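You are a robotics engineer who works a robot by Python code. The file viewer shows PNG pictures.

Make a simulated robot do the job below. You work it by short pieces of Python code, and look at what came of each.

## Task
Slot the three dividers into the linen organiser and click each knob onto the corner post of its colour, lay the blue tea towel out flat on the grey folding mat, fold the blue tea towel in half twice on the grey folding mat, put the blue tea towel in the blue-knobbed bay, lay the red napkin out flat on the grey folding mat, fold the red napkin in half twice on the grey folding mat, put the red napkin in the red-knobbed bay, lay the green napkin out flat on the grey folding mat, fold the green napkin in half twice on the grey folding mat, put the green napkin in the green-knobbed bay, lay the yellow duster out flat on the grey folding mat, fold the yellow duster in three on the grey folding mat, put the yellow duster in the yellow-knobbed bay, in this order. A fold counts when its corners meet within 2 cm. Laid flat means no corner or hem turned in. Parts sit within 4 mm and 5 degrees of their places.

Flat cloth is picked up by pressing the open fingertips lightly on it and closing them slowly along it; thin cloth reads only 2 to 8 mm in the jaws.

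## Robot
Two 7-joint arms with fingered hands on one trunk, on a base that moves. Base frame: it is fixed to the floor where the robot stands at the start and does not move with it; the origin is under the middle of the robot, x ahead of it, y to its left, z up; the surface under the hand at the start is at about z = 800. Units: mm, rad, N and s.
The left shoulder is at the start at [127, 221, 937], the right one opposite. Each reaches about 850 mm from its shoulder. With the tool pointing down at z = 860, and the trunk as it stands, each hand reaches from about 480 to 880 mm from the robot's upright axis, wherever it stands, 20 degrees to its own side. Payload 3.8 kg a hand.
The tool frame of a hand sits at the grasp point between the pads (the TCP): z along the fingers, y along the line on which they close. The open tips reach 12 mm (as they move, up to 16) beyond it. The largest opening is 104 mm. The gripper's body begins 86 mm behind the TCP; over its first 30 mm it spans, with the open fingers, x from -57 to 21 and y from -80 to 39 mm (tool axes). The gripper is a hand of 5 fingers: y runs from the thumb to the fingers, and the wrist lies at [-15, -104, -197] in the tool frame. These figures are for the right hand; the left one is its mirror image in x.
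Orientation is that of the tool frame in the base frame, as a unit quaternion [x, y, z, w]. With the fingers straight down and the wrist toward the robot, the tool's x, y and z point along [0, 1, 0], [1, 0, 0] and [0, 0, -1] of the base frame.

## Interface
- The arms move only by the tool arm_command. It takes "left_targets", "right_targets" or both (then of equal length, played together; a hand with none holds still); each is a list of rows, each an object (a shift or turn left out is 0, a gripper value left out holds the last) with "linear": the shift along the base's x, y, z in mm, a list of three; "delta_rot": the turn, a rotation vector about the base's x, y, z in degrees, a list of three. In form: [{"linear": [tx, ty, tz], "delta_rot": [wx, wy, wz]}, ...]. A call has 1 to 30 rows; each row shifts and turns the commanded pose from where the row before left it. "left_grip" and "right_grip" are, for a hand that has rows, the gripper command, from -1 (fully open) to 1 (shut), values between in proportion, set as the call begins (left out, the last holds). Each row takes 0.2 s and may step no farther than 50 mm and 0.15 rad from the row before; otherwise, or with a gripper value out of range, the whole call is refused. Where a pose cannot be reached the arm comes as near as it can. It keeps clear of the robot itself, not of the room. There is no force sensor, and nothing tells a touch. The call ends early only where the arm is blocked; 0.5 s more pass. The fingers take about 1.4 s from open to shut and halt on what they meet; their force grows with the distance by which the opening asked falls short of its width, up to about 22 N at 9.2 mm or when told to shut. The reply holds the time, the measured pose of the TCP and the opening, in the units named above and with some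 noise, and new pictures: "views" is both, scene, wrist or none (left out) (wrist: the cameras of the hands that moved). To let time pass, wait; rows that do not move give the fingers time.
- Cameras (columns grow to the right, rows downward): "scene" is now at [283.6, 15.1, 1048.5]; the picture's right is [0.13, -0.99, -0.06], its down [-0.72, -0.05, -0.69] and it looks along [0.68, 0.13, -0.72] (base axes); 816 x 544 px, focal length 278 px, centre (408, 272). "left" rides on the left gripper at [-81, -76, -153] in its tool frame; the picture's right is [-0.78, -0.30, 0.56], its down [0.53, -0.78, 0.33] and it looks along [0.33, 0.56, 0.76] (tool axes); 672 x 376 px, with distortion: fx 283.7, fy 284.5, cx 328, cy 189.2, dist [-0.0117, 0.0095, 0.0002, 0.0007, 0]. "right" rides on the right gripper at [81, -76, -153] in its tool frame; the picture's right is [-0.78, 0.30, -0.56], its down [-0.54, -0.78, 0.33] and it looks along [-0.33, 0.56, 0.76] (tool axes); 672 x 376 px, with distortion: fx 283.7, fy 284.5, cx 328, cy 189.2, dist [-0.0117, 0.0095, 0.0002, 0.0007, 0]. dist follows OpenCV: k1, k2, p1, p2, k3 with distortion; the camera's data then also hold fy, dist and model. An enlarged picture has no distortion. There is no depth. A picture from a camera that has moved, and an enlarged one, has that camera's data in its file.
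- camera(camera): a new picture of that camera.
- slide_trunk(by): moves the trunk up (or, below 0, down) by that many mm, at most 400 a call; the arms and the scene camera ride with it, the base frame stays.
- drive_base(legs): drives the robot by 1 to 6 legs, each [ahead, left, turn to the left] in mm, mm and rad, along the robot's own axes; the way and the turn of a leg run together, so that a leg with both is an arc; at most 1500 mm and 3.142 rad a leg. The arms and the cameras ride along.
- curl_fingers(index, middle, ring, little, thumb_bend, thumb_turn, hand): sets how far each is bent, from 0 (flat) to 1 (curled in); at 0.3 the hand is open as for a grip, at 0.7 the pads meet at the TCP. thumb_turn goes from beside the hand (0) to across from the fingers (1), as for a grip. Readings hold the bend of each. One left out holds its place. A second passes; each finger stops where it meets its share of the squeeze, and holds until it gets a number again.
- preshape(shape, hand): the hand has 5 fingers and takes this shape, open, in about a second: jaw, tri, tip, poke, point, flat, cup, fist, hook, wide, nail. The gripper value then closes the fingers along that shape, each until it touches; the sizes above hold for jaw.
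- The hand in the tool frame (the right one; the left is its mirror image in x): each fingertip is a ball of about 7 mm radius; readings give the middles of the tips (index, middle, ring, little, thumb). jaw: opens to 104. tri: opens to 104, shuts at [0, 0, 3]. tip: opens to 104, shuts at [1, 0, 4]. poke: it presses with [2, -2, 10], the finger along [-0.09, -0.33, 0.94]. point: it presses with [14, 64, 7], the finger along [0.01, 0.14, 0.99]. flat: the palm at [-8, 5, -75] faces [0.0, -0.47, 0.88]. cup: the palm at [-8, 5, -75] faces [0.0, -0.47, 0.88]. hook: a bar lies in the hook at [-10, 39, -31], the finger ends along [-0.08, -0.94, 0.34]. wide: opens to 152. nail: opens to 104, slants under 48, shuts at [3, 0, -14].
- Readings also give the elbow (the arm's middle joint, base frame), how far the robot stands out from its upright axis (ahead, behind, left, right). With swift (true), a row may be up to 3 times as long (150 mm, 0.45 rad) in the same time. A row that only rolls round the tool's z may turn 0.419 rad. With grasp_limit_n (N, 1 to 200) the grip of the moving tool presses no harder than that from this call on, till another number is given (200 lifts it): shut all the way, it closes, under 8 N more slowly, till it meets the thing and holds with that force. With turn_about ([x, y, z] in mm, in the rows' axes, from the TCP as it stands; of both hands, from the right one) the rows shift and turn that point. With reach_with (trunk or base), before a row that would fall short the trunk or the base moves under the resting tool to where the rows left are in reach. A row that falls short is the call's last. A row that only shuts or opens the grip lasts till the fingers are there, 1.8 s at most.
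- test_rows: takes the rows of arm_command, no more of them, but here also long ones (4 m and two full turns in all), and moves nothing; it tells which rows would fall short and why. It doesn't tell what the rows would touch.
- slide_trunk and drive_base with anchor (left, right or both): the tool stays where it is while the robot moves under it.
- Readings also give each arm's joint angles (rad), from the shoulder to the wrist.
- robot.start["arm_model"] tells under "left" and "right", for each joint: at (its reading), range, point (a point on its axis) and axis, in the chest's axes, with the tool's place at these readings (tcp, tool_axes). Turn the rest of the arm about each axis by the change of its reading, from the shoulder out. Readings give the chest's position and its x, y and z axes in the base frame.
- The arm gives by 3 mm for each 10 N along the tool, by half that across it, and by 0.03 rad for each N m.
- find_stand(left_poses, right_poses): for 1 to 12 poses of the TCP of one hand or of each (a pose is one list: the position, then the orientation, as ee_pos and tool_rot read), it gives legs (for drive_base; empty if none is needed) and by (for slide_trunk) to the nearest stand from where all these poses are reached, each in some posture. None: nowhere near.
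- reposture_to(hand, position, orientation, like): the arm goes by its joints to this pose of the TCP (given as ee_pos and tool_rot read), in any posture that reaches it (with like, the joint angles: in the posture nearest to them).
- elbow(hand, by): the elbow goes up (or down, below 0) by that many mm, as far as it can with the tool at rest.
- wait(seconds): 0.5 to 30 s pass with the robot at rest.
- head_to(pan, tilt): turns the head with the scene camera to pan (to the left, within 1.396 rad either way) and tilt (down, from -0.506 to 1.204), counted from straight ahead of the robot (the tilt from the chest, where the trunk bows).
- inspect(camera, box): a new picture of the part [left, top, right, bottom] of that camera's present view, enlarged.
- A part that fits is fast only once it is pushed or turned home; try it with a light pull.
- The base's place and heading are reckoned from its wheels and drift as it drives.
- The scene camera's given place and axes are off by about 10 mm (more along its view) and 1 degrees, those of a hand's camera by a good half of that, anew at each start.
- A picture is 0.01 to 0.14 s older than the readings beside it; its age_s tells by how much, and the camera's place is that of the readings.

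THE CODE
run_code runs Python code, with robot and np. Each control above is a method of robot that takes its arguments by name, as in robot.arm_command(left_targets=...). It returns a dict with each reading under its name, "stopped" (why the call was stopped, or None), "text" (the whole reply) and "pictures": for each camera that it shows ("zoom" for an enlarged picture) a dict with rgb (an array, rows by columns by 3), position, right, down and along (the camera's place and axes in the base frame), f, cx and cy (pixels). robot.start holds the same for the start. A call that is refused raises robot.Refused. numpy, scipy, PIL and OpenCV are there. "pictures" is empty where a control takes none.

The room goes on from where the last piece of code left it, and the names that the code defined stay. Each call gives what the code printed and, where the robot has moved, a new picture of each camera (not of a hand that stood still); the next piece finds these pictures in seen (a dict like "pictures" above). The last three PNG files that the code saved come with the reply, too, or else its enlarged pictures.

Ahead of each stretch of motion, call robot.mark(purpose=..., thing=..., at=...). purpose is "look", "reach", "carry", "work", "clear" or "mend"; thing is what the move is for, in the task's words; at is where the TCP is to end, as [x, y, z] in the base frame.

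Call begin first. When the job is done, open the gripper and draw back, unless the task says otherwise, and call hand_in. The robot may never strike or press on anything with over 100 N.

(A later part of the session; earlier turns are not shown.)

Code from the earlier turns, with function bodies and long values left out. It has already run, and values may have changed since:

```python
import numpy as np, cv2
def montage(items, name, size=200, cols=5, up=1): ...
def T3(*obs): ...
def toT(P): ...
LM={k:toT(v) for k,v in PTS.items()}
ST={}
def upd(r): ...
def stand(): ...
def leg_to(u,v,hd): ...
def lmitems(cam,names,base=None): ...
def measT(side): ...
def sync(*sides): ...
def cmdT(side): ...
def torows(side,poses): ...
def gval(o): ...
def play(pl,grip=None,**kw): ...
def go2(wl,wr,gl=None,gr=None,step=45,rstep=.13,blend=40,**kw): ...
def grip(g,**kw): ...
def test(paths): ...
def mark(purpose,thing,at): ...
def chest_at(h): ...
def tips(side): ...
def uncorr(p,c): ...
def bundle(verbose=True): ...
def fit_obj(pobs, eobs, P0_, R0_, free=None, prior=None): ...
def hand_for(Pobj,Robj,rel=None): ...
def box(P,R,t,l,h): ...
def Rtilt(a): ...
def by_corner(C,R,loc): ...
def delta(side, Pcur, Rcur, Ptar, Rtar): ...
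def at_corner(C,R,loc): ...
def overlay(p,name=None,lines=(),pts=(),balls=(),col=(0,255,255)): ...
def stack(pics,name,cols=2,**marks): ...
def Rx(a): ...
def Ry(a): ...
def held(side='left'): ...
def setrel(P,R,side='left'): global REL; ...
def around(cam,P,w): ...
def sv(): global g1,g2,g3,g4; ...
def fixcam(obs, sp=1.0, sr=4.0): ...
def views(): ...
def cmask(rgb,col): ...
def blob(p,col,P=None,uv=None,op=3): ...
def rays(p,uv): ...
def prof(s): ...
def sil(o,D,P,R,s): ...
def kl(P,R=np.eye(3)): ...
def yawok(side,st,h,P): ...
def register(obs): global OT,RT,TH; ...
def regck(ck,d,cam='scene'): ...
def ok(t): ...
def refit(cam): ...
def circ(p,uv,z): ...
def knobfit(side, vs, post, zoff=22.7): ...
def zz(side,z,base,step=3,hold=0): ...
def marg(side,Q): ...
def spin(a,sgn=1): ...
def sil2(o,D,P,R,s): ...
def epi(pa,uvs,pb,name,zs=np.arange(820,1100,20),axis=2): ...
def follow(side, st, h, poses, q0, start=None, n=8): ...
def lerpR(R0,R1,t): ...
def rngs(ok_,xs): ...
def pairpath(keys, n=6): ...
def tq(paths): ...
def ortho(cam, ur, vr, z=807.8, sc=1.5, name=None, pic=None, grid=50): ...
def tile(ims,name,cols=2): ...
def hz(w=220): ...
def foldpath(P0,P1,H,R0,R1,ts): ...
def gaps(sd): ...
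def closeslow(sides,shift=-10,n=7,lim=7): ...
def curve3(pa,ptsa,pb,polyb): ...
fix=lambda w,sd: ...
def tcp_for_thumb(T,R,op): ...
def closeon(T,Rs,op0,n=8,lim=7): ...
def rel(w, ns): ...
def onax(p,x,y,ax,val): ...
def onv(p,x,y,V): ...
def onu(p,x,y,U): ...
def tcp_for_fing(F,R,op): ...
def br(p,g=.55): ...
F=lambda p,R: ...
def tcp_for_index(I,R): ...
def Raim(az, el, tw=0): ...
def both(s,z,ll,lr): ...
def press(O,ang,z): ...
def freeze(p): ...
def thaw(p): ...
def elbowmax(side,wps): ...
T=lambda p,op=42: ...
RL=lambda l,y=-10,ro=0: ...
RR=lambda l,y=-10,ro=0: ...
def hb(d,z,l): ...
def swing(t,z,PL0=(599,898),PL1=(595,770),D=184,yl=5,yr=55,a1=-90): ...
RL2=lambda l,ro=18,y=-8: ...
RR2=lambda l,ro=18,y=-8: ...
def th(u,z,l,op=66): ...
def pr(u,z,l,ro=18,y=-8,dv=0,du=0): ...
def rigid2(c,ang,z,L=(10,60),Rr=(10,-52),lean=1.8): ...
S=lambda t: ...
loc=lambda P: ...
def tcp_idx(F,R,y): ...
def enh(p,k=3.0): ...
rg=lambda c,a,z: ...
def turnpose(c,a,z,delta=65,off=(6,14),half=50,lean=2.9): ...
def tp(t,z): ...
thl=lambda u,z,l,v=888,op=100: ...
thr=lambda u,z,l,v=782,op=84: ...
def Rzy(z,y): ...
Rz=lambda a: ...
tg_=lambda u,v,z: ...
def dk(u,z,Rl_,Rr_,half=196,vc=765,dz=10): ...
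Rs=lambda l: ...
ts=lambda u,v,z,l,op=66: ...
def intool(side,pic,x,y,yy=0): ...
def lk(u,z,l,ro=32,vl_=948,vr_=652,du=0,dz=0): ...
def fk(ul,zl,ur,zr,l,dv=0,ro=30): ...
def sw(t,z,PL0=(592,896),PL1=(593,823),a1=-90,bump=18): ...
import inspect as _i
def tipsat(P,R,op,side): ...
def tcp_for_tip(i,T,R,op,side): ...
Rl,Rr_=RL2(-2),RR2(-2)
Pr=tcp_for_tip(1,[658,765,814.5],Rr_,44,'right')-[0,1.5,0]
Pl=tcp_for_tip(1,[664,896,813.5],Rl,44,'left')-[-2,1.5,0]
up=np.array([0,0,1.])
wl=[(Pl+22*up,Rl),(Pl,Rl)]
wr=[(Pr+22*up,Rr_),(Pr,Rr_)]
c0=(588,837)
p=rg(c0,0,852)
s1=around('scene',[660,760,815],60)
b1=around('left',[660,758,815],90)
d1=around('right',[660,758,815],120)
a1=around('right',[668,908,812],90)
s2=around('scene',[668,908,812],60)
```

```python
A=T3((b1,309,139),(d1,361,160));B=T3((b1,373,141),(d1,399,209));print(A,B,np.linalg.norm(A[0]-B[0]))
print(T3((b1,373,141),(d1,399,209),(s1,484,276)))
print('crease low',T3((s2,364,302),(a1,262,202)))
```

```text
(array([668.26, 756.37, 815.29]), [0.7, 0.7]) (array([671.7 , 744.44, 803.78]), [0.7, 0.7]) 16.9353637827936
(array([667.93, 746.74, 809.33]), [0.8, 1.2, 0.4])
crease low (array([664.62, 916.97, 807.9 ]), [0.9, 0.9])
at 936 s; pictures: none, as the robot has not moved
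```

```python
upd(robot.wait(seconds=1.0))
mark('work','red napkin',[428,830,819])
c0=np.array([590,837.]);c1=np.array([419,832.]);zz=818.4
K=[rg(c0,0,z) for z in (842,832,825,820.5,zz,zz)]
n=13
K+=[rg(c0+(c1-c0)*S((i+1)/n),2.2*S((i+1)/n),zz) for i in range(n)]+[rg(c1,2.2,zz)]
print(tq({'left':[k[0] for k in K],'right':[k[1] for k in K]}))
r=play({'left':[k[0] for k in K],'right':[k[1] for k in K]})
print(np.round(toT(tips('left')),1)[[0,1,4]],np.round(toT(tips('right')),1)[[0,1,4]])
s=around('scene',[410,832,815],190)
stack([s,around('left',[345,770,815],250),around('right',[345,900,815],250)],'h.png',cols=2)
im,raw,f=ortho('scene',(300,540),(700,960),z=814,sc=3,name='o.png')
```

```text
every row is in reach
[[473.7 871.2 820.7]
 [475.4 888.1 815.1]
 [370.6 886.7 815.6]] [[476.9 798.9 821.9]
 [478.9 783.4 817.4]
 [381.4 777.3 817.1]]
at 941 s; pictures: scene, right, left, h.png, o.png
```

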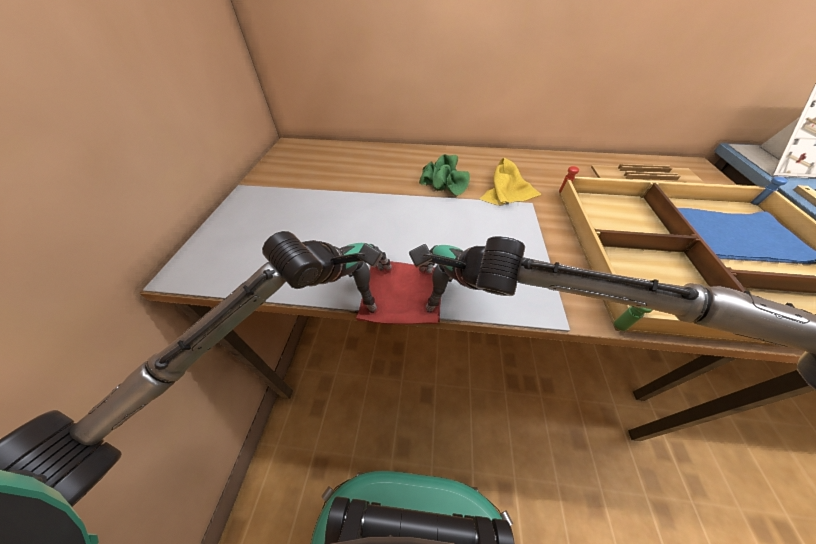

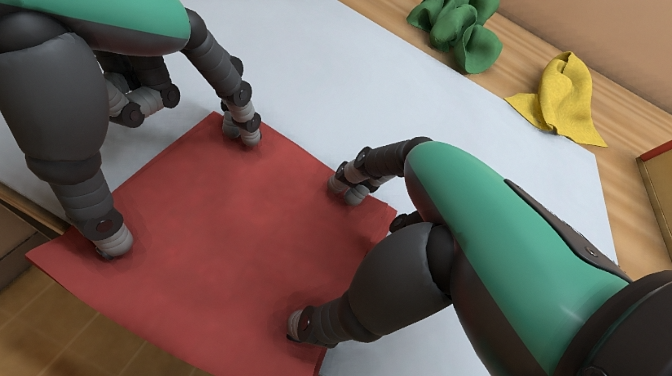

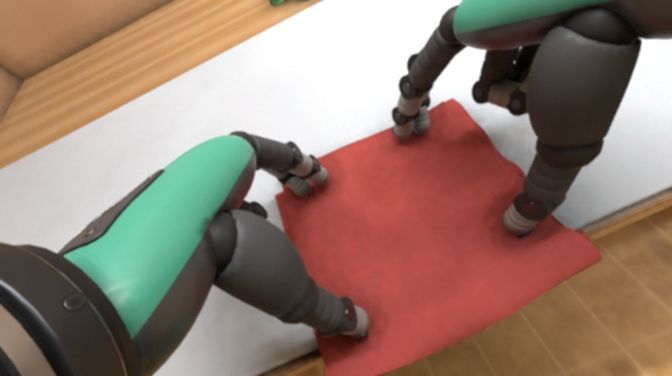

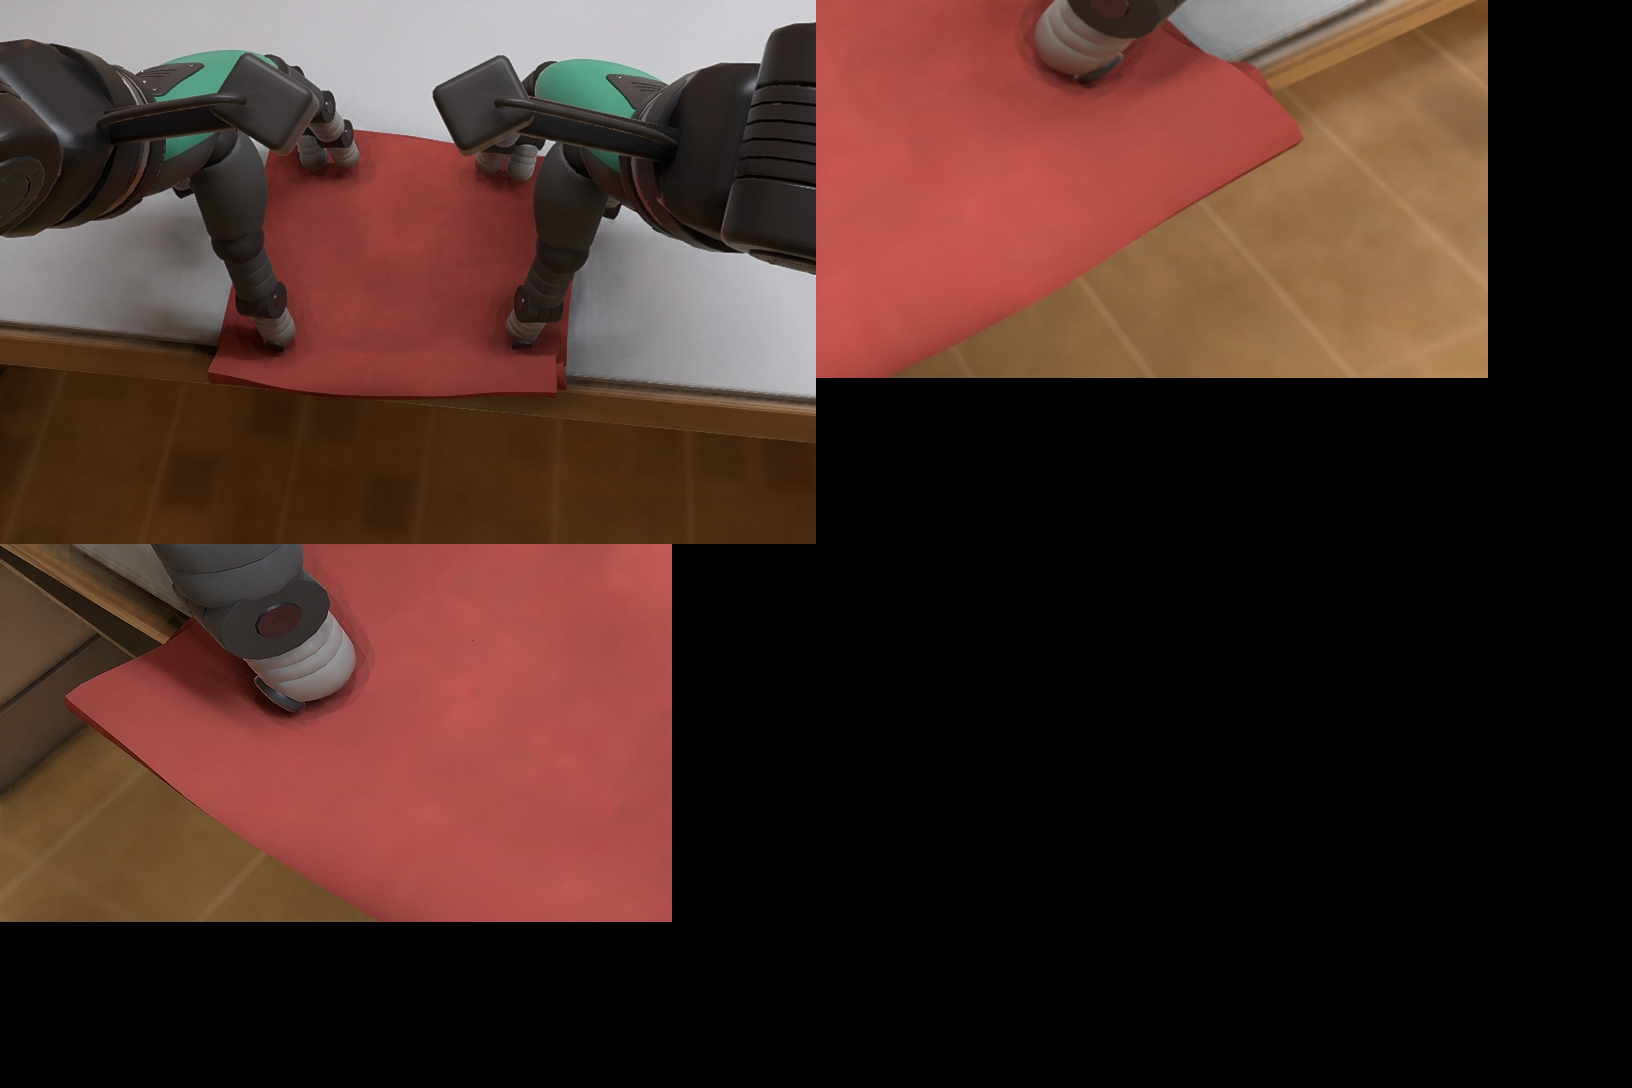

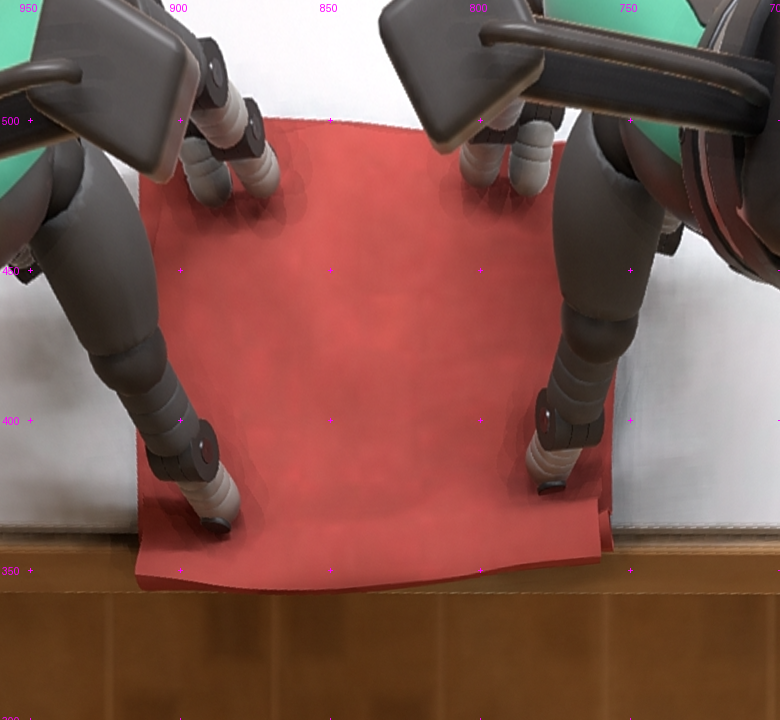

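```python
bL=around('left',[345,770,815],250);aR=around('right',[345,900,815],250)
print(T3((s,556,392),(bL,486,138)),T3((s,209,376),(aR,66,155)))
```

```text
(array([348.55, 760.88, 824.8 ]), [0.2, 0.2]) (array([345.86, 913.22, 814.19]), [1.0, 1.0])
at 941 s; pictures: 2832_zoom.png, 2834_zoom.png
```

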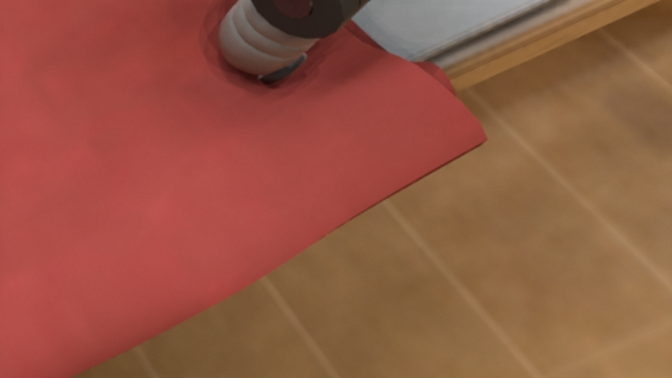

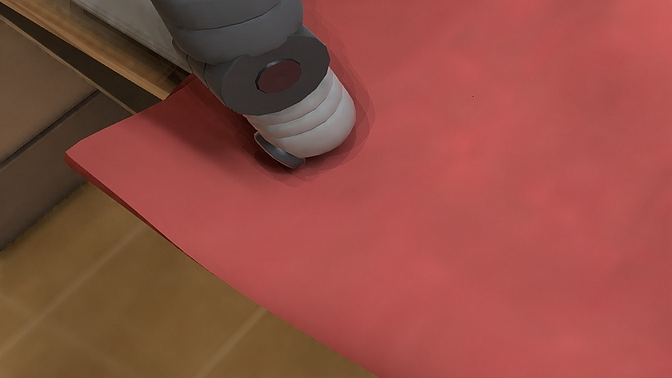

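```python
c2=np.array([416.5,832.])
K=[rg((c1+c2)/2,1.8,zz),rg(c2,1.4,zz),rg(c2,1.4,zz)]+[rg(c2,1.4,z) for z in (821,826,834)]
r=play({'left':[k[0] for k in K],'right':[k[1] for k in K]})
vl,vr=887,781
mark('reach','red napkin',[343,834,811])
K=[th(362,842,5,84),th(332,838,16,80),th(312,810,32,76),th(314,778,43,76)]
print(tq({'left':[k[0] for k in K],'right':[k[1] for k in K]}))
r=go2([k[0] for k in K],[k[1] for k in K],gl=76,gr=76,step=22,blend=15)
stack(hz(260),'h.png',cols=2)
im,raw,f=ortho('scene',(300,540),(700,960),z=814,sc=3,name='o.png')
```

```text
every row is in reach
at 945 s; pictures: scene, right, left, h.png, o.png
```

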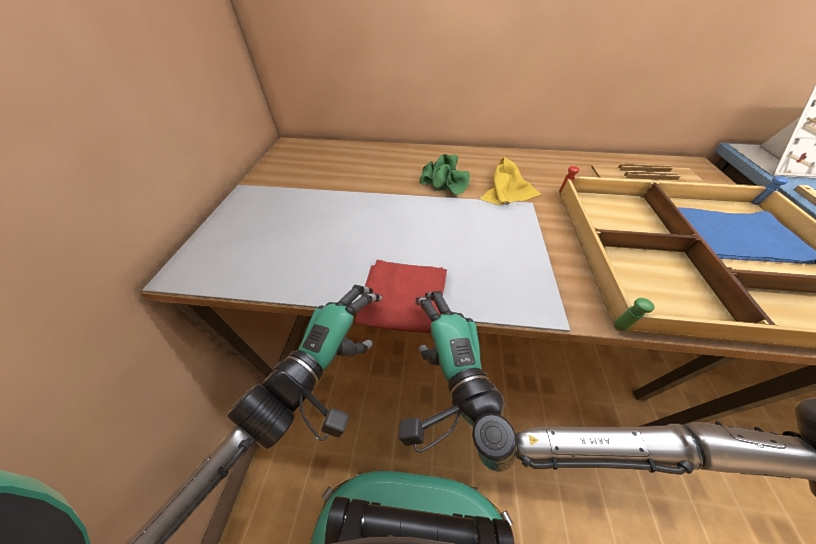

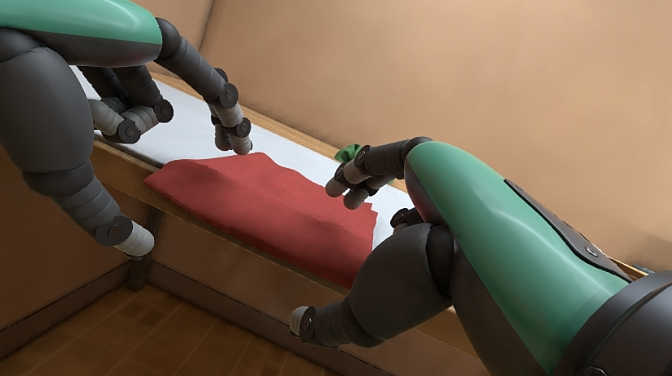

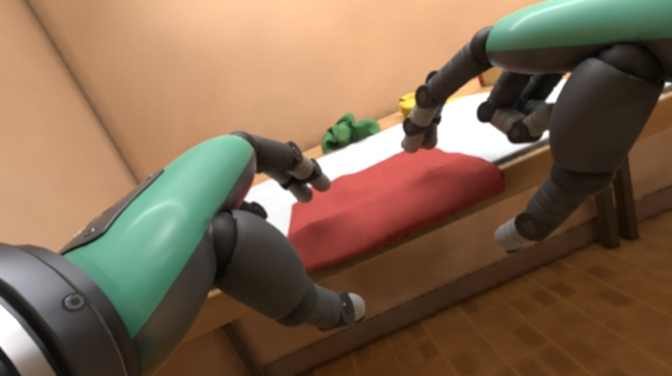

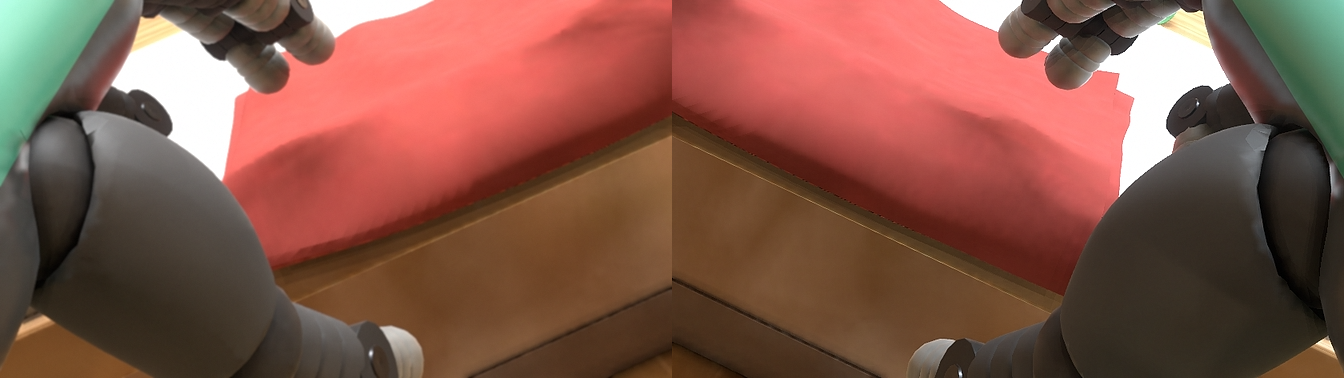

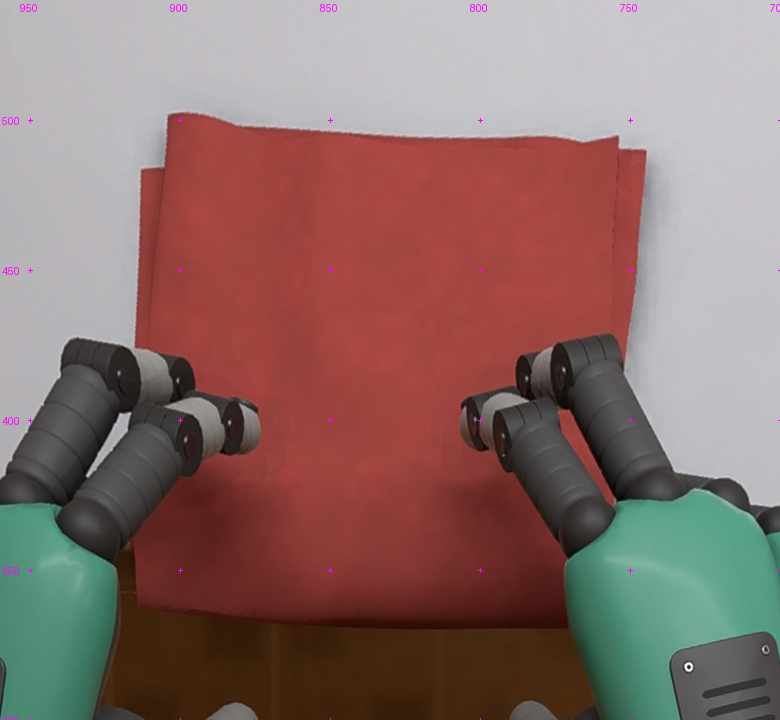

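```python
hl,hr=hz(260)
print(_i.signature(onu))
for p,x,y in [(hl,300,262),(hl,500,196),(hr,380,290),(hr,200,213)]:
    print(onu(p,x,y,346),onu(p,x,y,352))
```

```text
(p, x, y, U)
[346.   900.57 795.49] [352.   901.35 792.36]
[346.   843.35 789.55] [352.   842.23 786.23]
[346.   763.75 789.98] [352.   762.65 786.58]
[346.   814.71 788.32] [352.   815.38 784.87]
at 945 s; pictures: 2846_zoom.png, 2848_zoom.png
```

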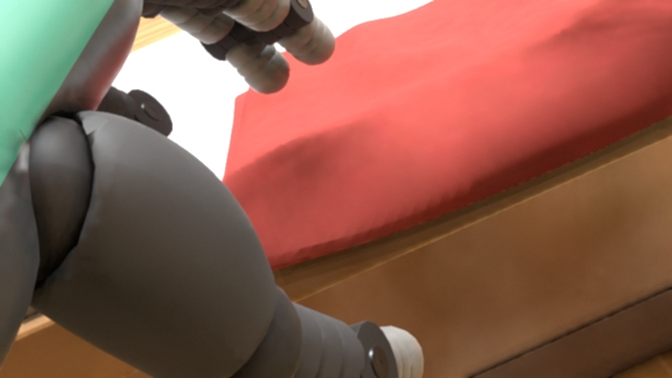

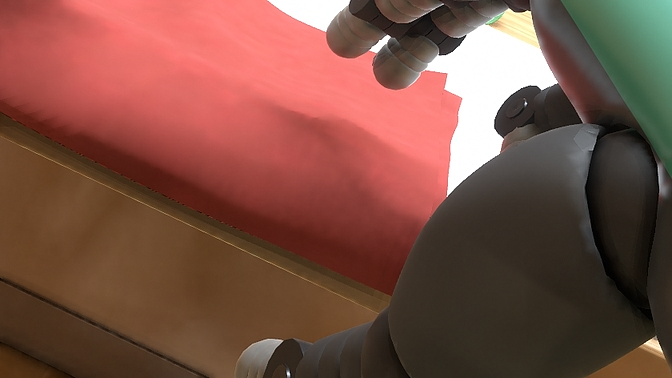

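```python
def th2(u,z,l,op,dl=0):
    a,b=th(u,z,l,op);return (a[0]+[dl,0,0],a[1]),b
K=[th2(333,772,44,76),th2(351,773,43,76,1),th2(351.5,797,39,76,1.5),th2(353,811,33,76,2),th2(360,819.5,28,76,3)]
print(tq({'left':[k[0] for k in K],'right':[k[1] for k in K]}))
r=go2([k[0] for k in K],[k[1] for k in K],step=12,blend=6)
print(np.round(toT(tips('left')),1)[[0,1,4]],np.round(toT(tips('right')),1)[[0,1,4]])
a=around('right',[358,887,828],150);b=around('left',[360,781,828],150);c=around('scene',[420,832,820],190)
stack([a,b,c],'h.png',cols=2)
```

```text
every row is in reach
[[440.3 870.8 861.1]
 [444.2 888.1 856.3]
 [360.9 887.  818.8]] [[438.5 801.  864. ]
 [443.6 783.9 858.7]
 [360.  782.3 820.5]]
at 947 s; pictures: scene, right, left, h.png
```

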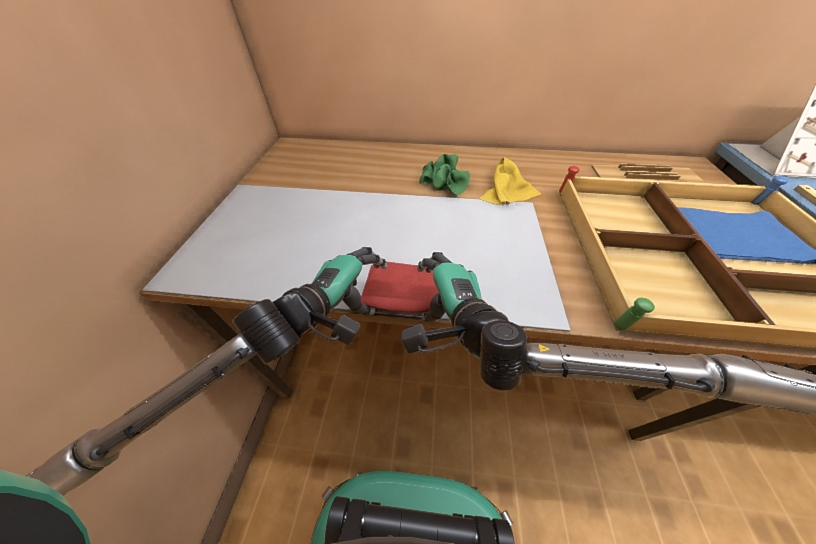

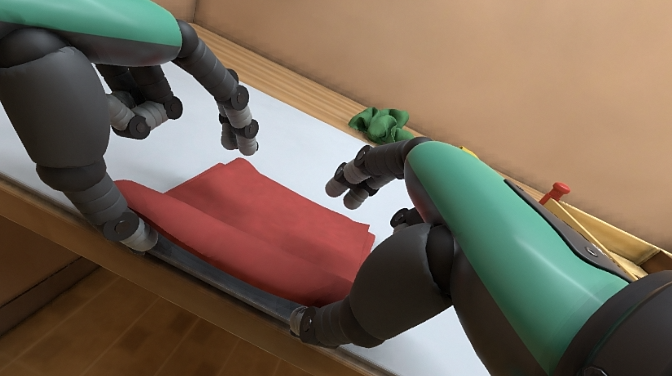

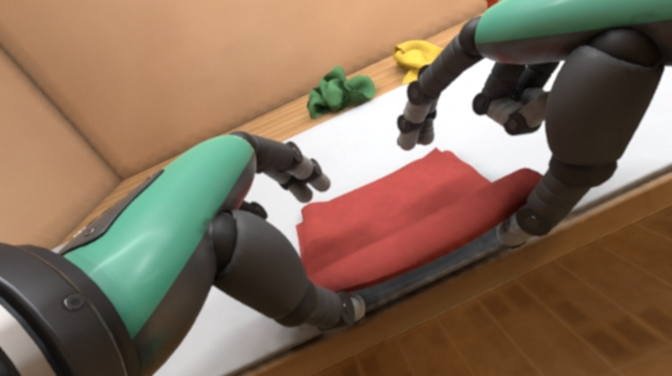

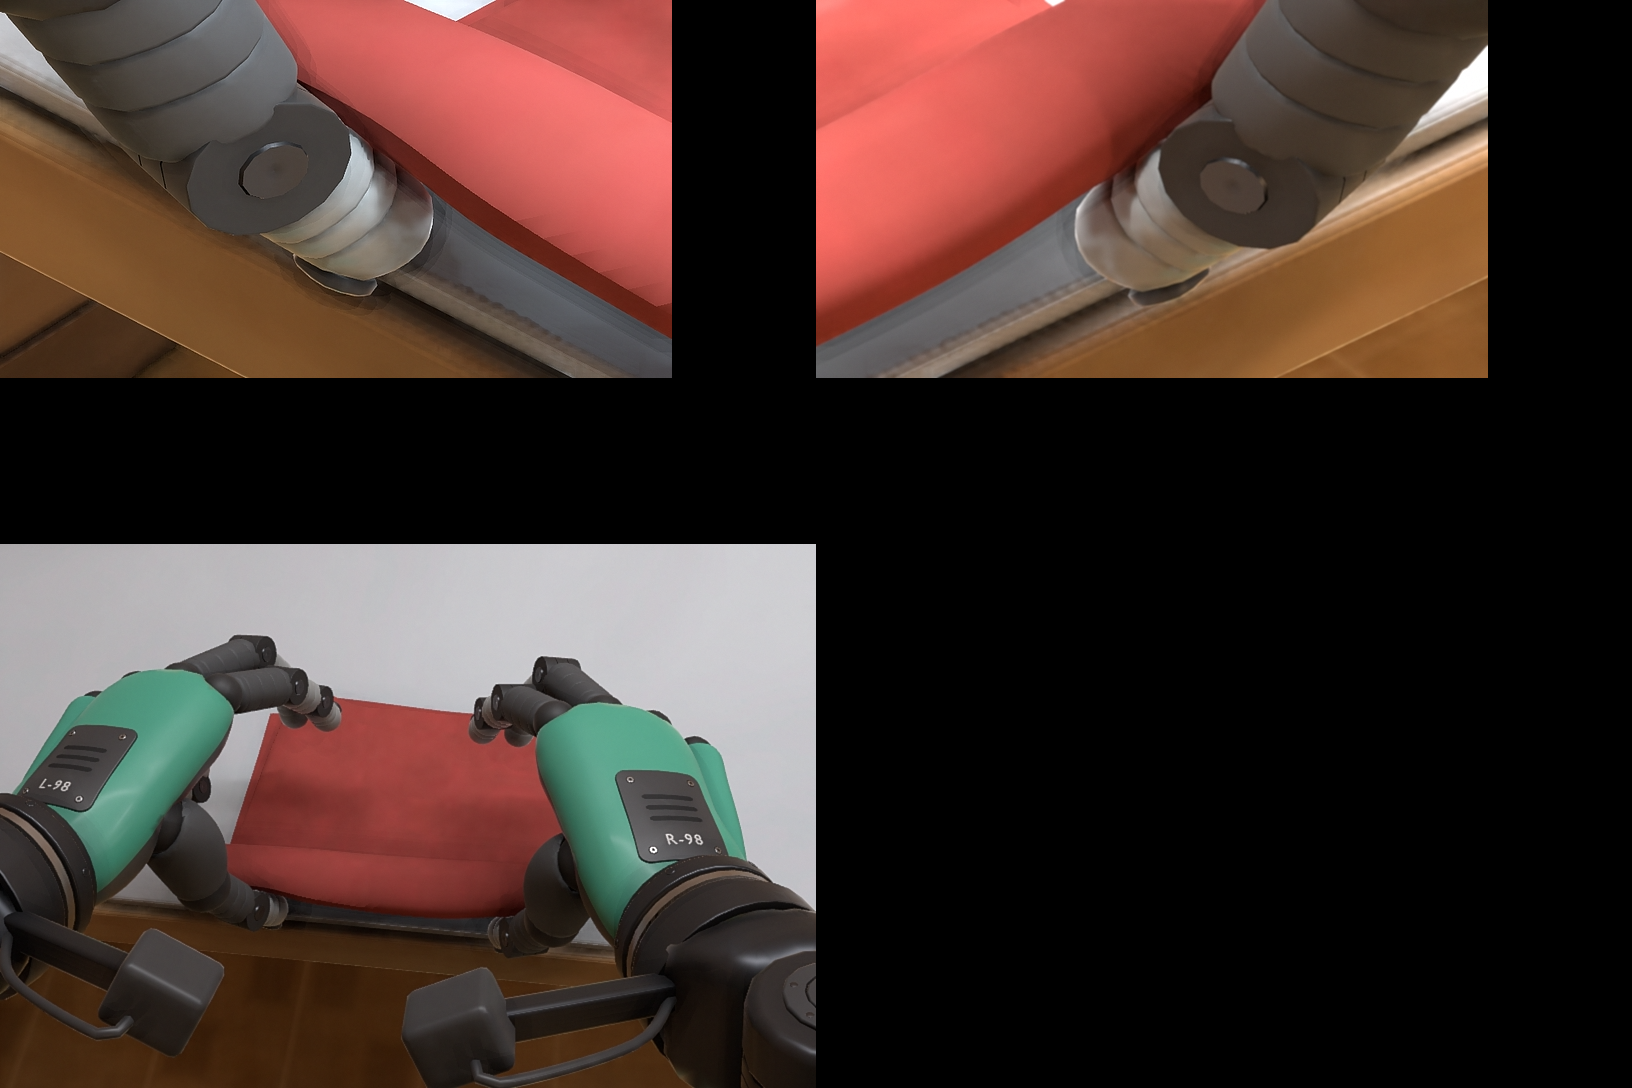

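```python
r=closeon({'left':[370,vl,821],'right':[367.5,vr,821]},{'left':RL2(27),'right':RR2(27)},76,n=8,lim=12)
r=play({sd:[cmdT(sd)]*3 for sd in ('left','right')},{'left':0,'right':0},grasp_limit_n=12)
print(gaps('left'),gaps('right'),measT('left')[0],measT('right')[0])
a=around('right',[370,887,828],150);b=around('left',[368,781,828],150)
stack([a,b]+hz(200),'h.png',cols=2)
im,raw,f=ortho('scene',(300,540),(700,960),z=814,sc=3,name='o.png')
```

```text
[16.9 17.4] [21.  21.2] [373.39 888.53 826.6 ] [373.81 782.87 826.5 ]
at 952 s; pictures: scene, right, left, h.png, o.png
```

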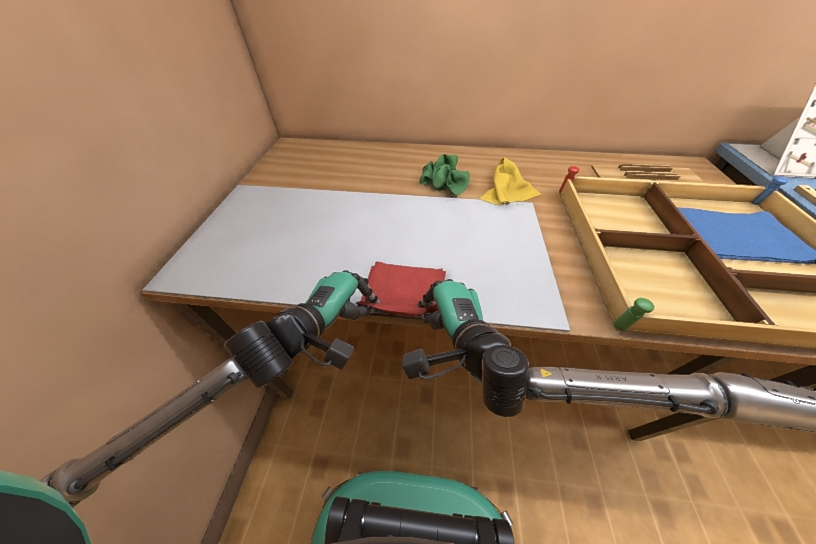

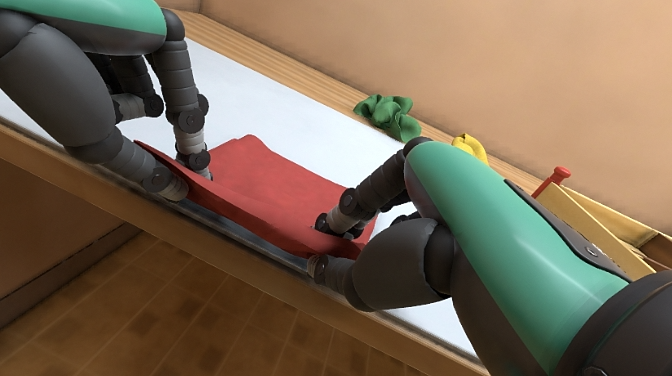

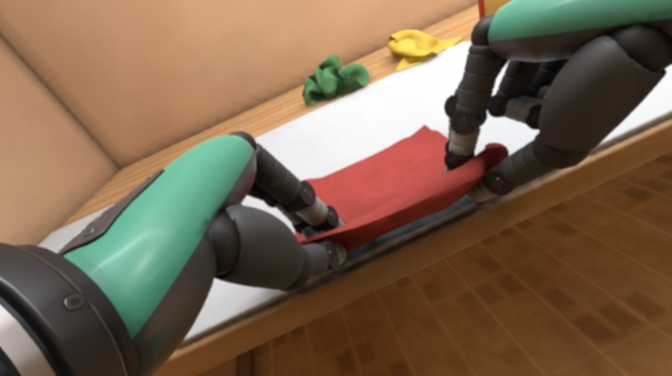

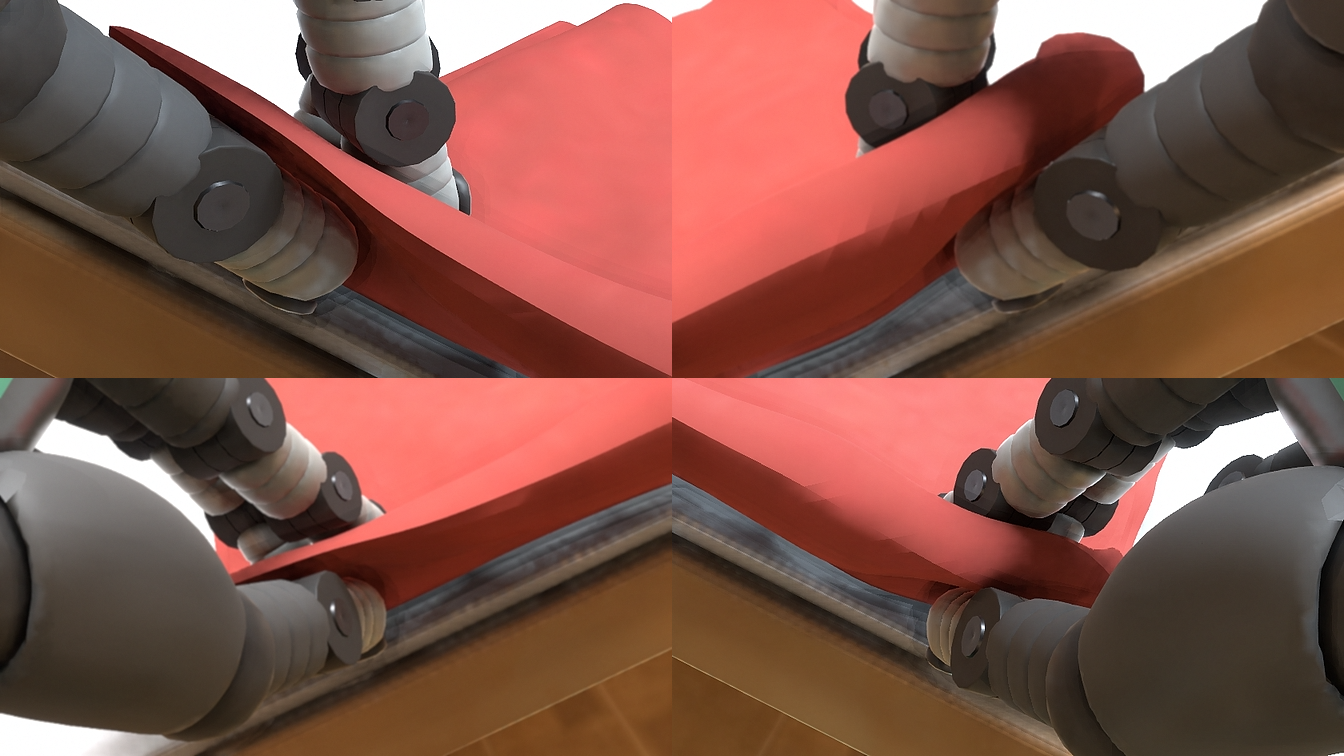

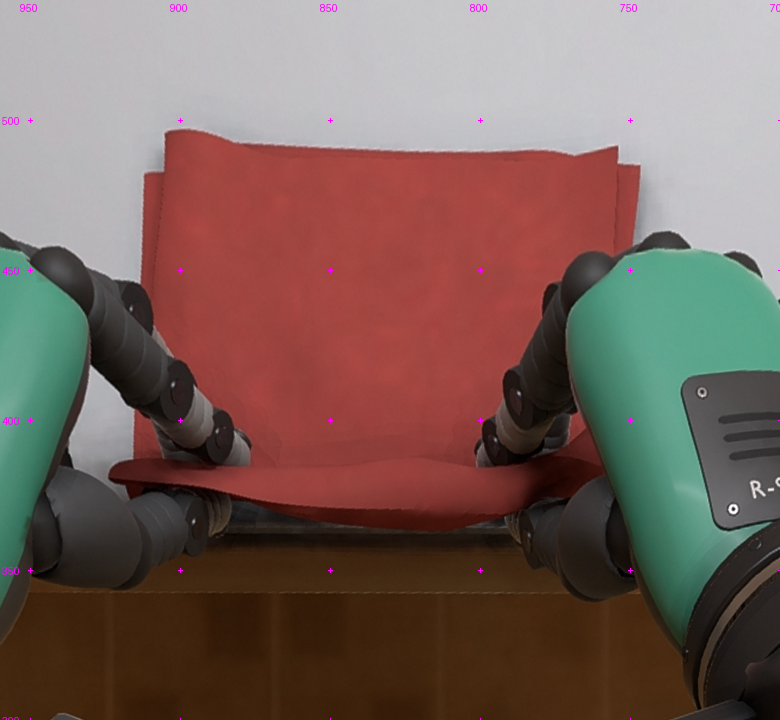

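```python
vl,vr=cmdT('left')[0][1],cmdT('right')[0][1];print(vl,vr)
mark('carry','red napkin',[682,308,842])
K=[pr(392,860,25,du=1),pr(435,915,18,du=1),pr(465,975,12,du=1,dv=-8),pr(490,1050,10,du=1,dv=-30)]
print(tq({'left':[k[0] for k in K],'right':[k[1] for k in K]}))
r=go2([k[0] for k in K],[k[1] for k in K],step=22,blend=25)
print(gaps('left'),gaps('right'),ST['stands out'])
s=around('scene',[490,805,980],300)
stack([s,around('left',[490,750,930],260),around('right',[490,860,930],260)],'h.png',cols=2)
```

```text
887.0584403435233 780.9415596564767
every row is in reach
[15.8 17.2] [18.5 19.6] [602.0, 355.0, 449.0, 465.0]
at 956 s; pictures: scene, right, left, h.png
```

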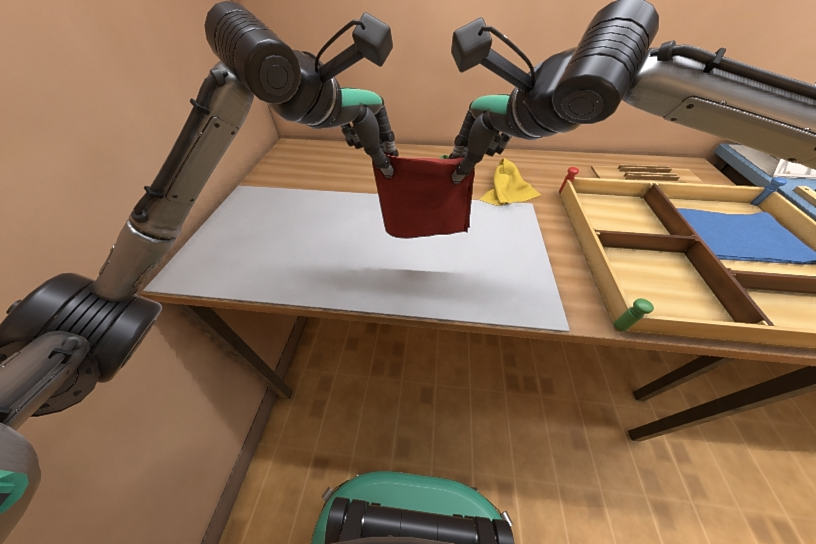

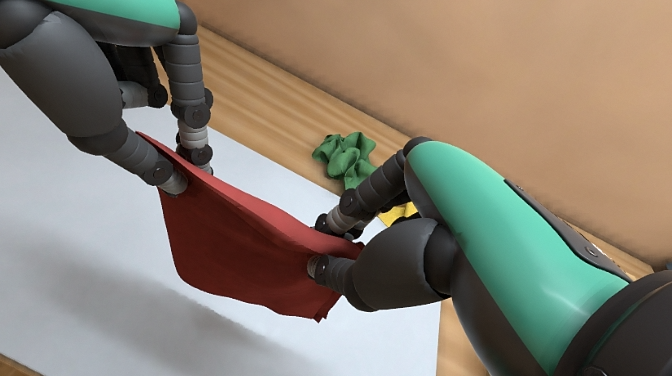

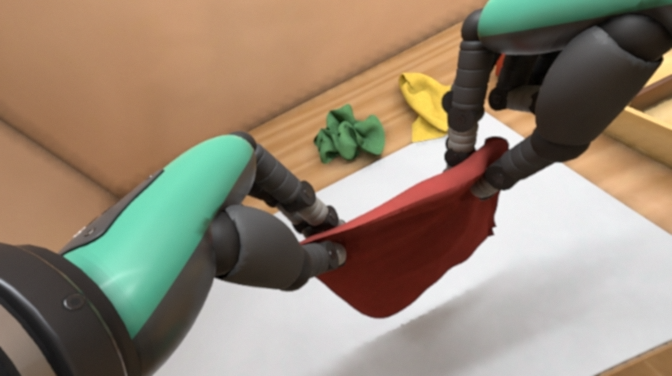

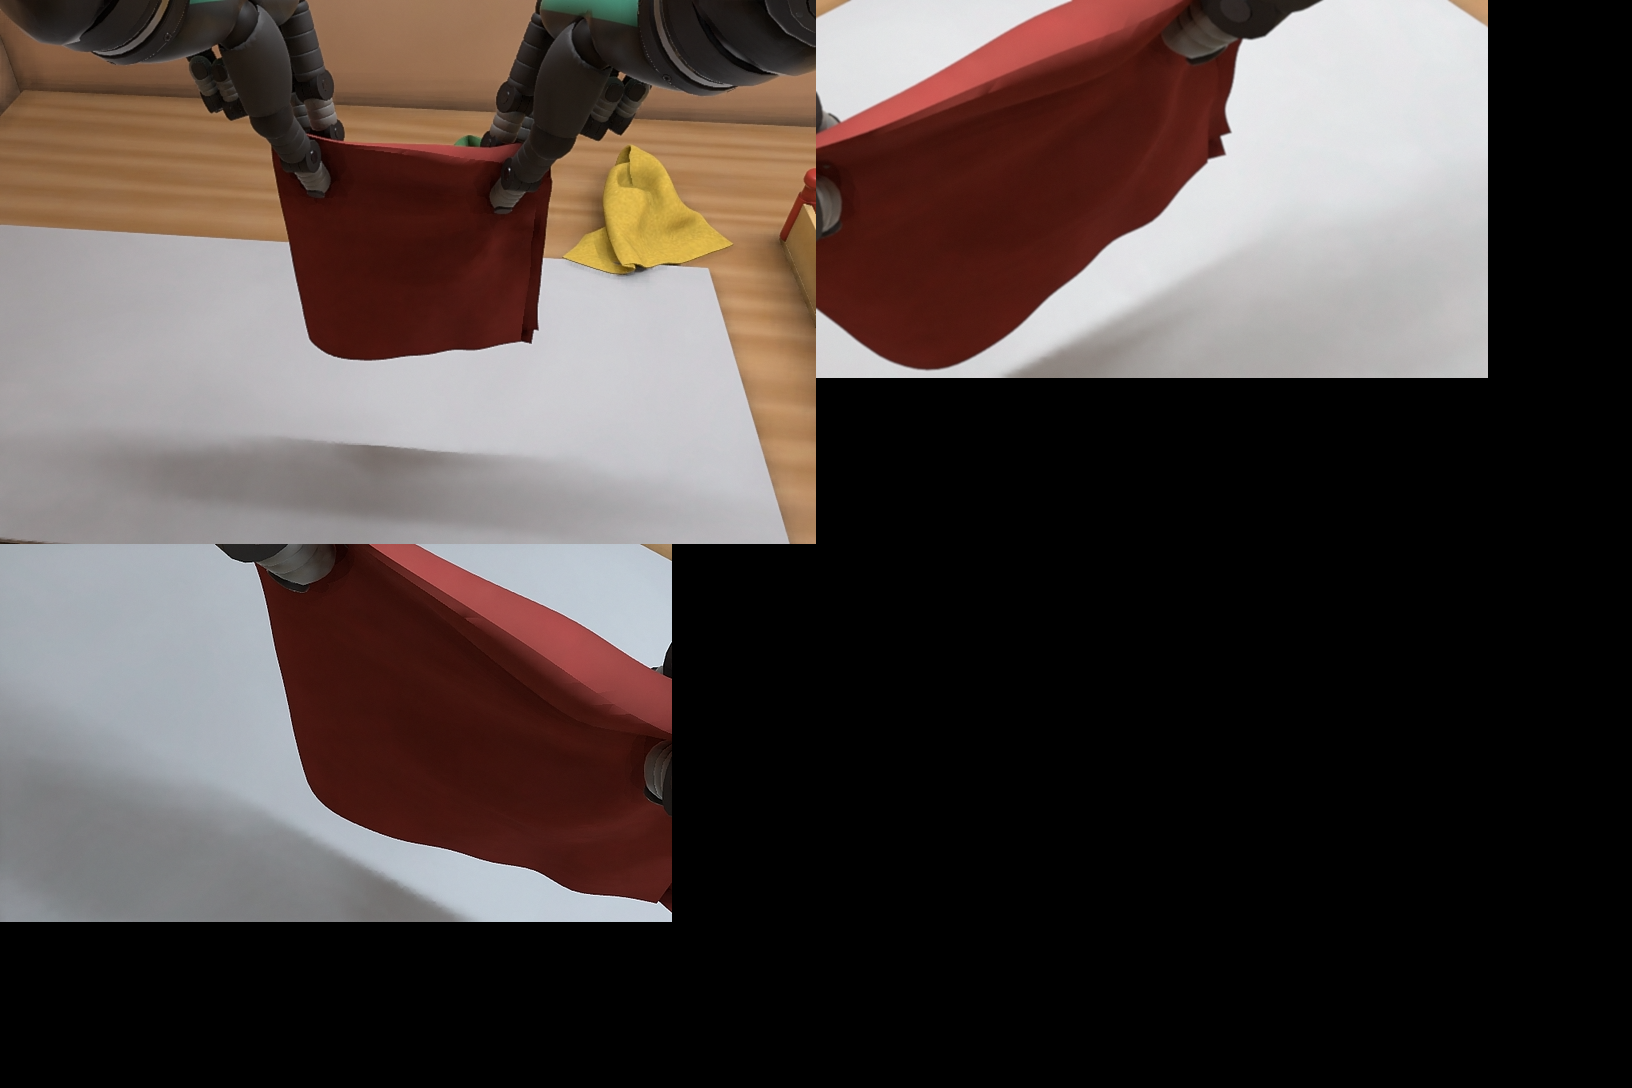

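```python
print(leg_to(130,275,0))
r=upd(robot.drive_base(legs=[leg_to(130,275,0)]));print(r['stopped']);sync();print(stand(),gaps('left'),gaps('right'))
ck=montage(lmitems('scene',['mnr','mfr']),'m_s.png',size=200,cols=4)
print(LM.keys() if 'LM' in globals() else None)
```

```text
[201.19322406643278, -494.5939435896917, -0.003762084704307722]
None
[136.91 270.55  -0.59] [15.8 17.2] [18.5 19.6]
dict_keys(['LL', 'LR', 'b', 'g', 'gfl', 'gfr', 'glf', 'gln', 'gnl', 'gnr', 'grf', 'grn', 'mfl', 'mfr', 'mnl', 'mnr', 'r', 'y', 'Lrn', 'gl', 'gr', 'gn', 'gf'])
at 960 s; pictures: scene, right, left, m_s.png
```

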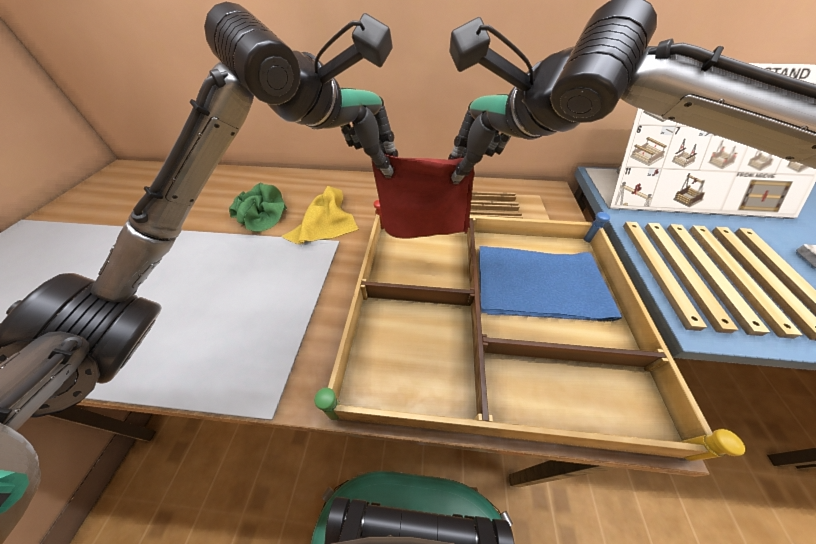

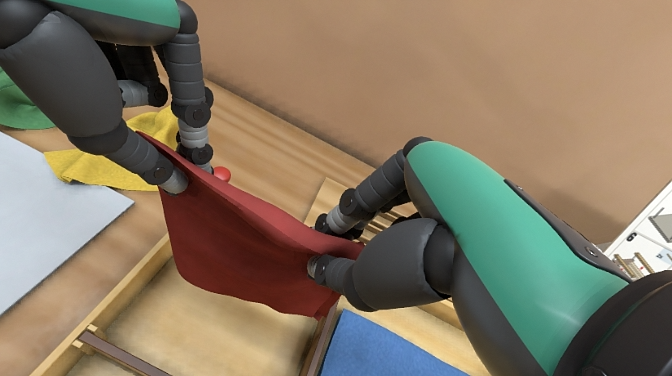

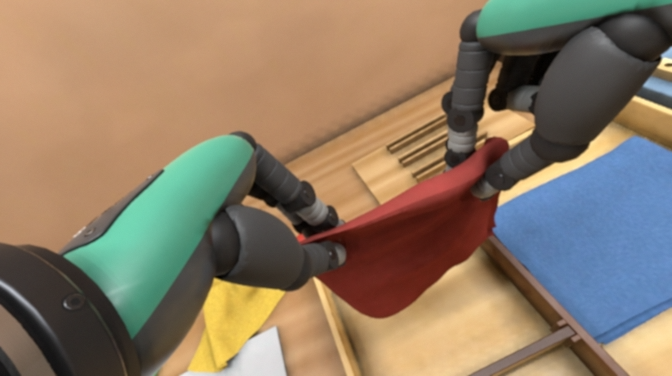

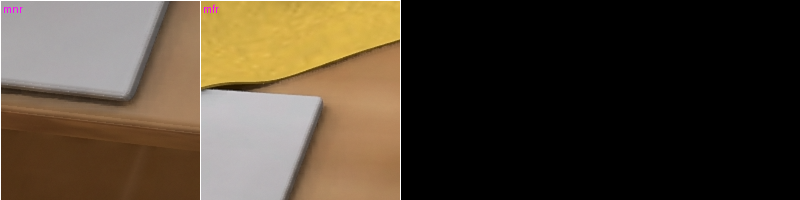

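```python
regck(ck,dict(mnr=(129,97),mfr=(322,97)));sync();print(stand(),cmdT('left')[0],cmdT('right')[0])
im,raw,f=ortho('scene',(380,860),(150,470),z=855,sc=1.6,name='o.png')
Pm=(cmdT('left')[0]+cmdT('right')[0])/2
s=around('scene',Pm+[5,-80,-120],70);b=around('left',Pm+[5,-80,-120],90);d=around('right',Pm+[5,-80,-120],90);s2=around('scene',Pm+[0,70,-120],70)
stack([br(s,.6),br(b,.6),br(d,.6),br(s2,.6)],'h.png',cols=2)
```

```text
shift [-1.47 -7.9  -3.47] res [ 0.  -0.4 -0.   0.6] stand [136.07 276.92  -0.39]
[136.07 276.92  -0.39] [ 694.6   364.54 1050.  ] [ 690.89  256.86 1048.6 ]
at 962 s; pictures: o.png, h.png
```

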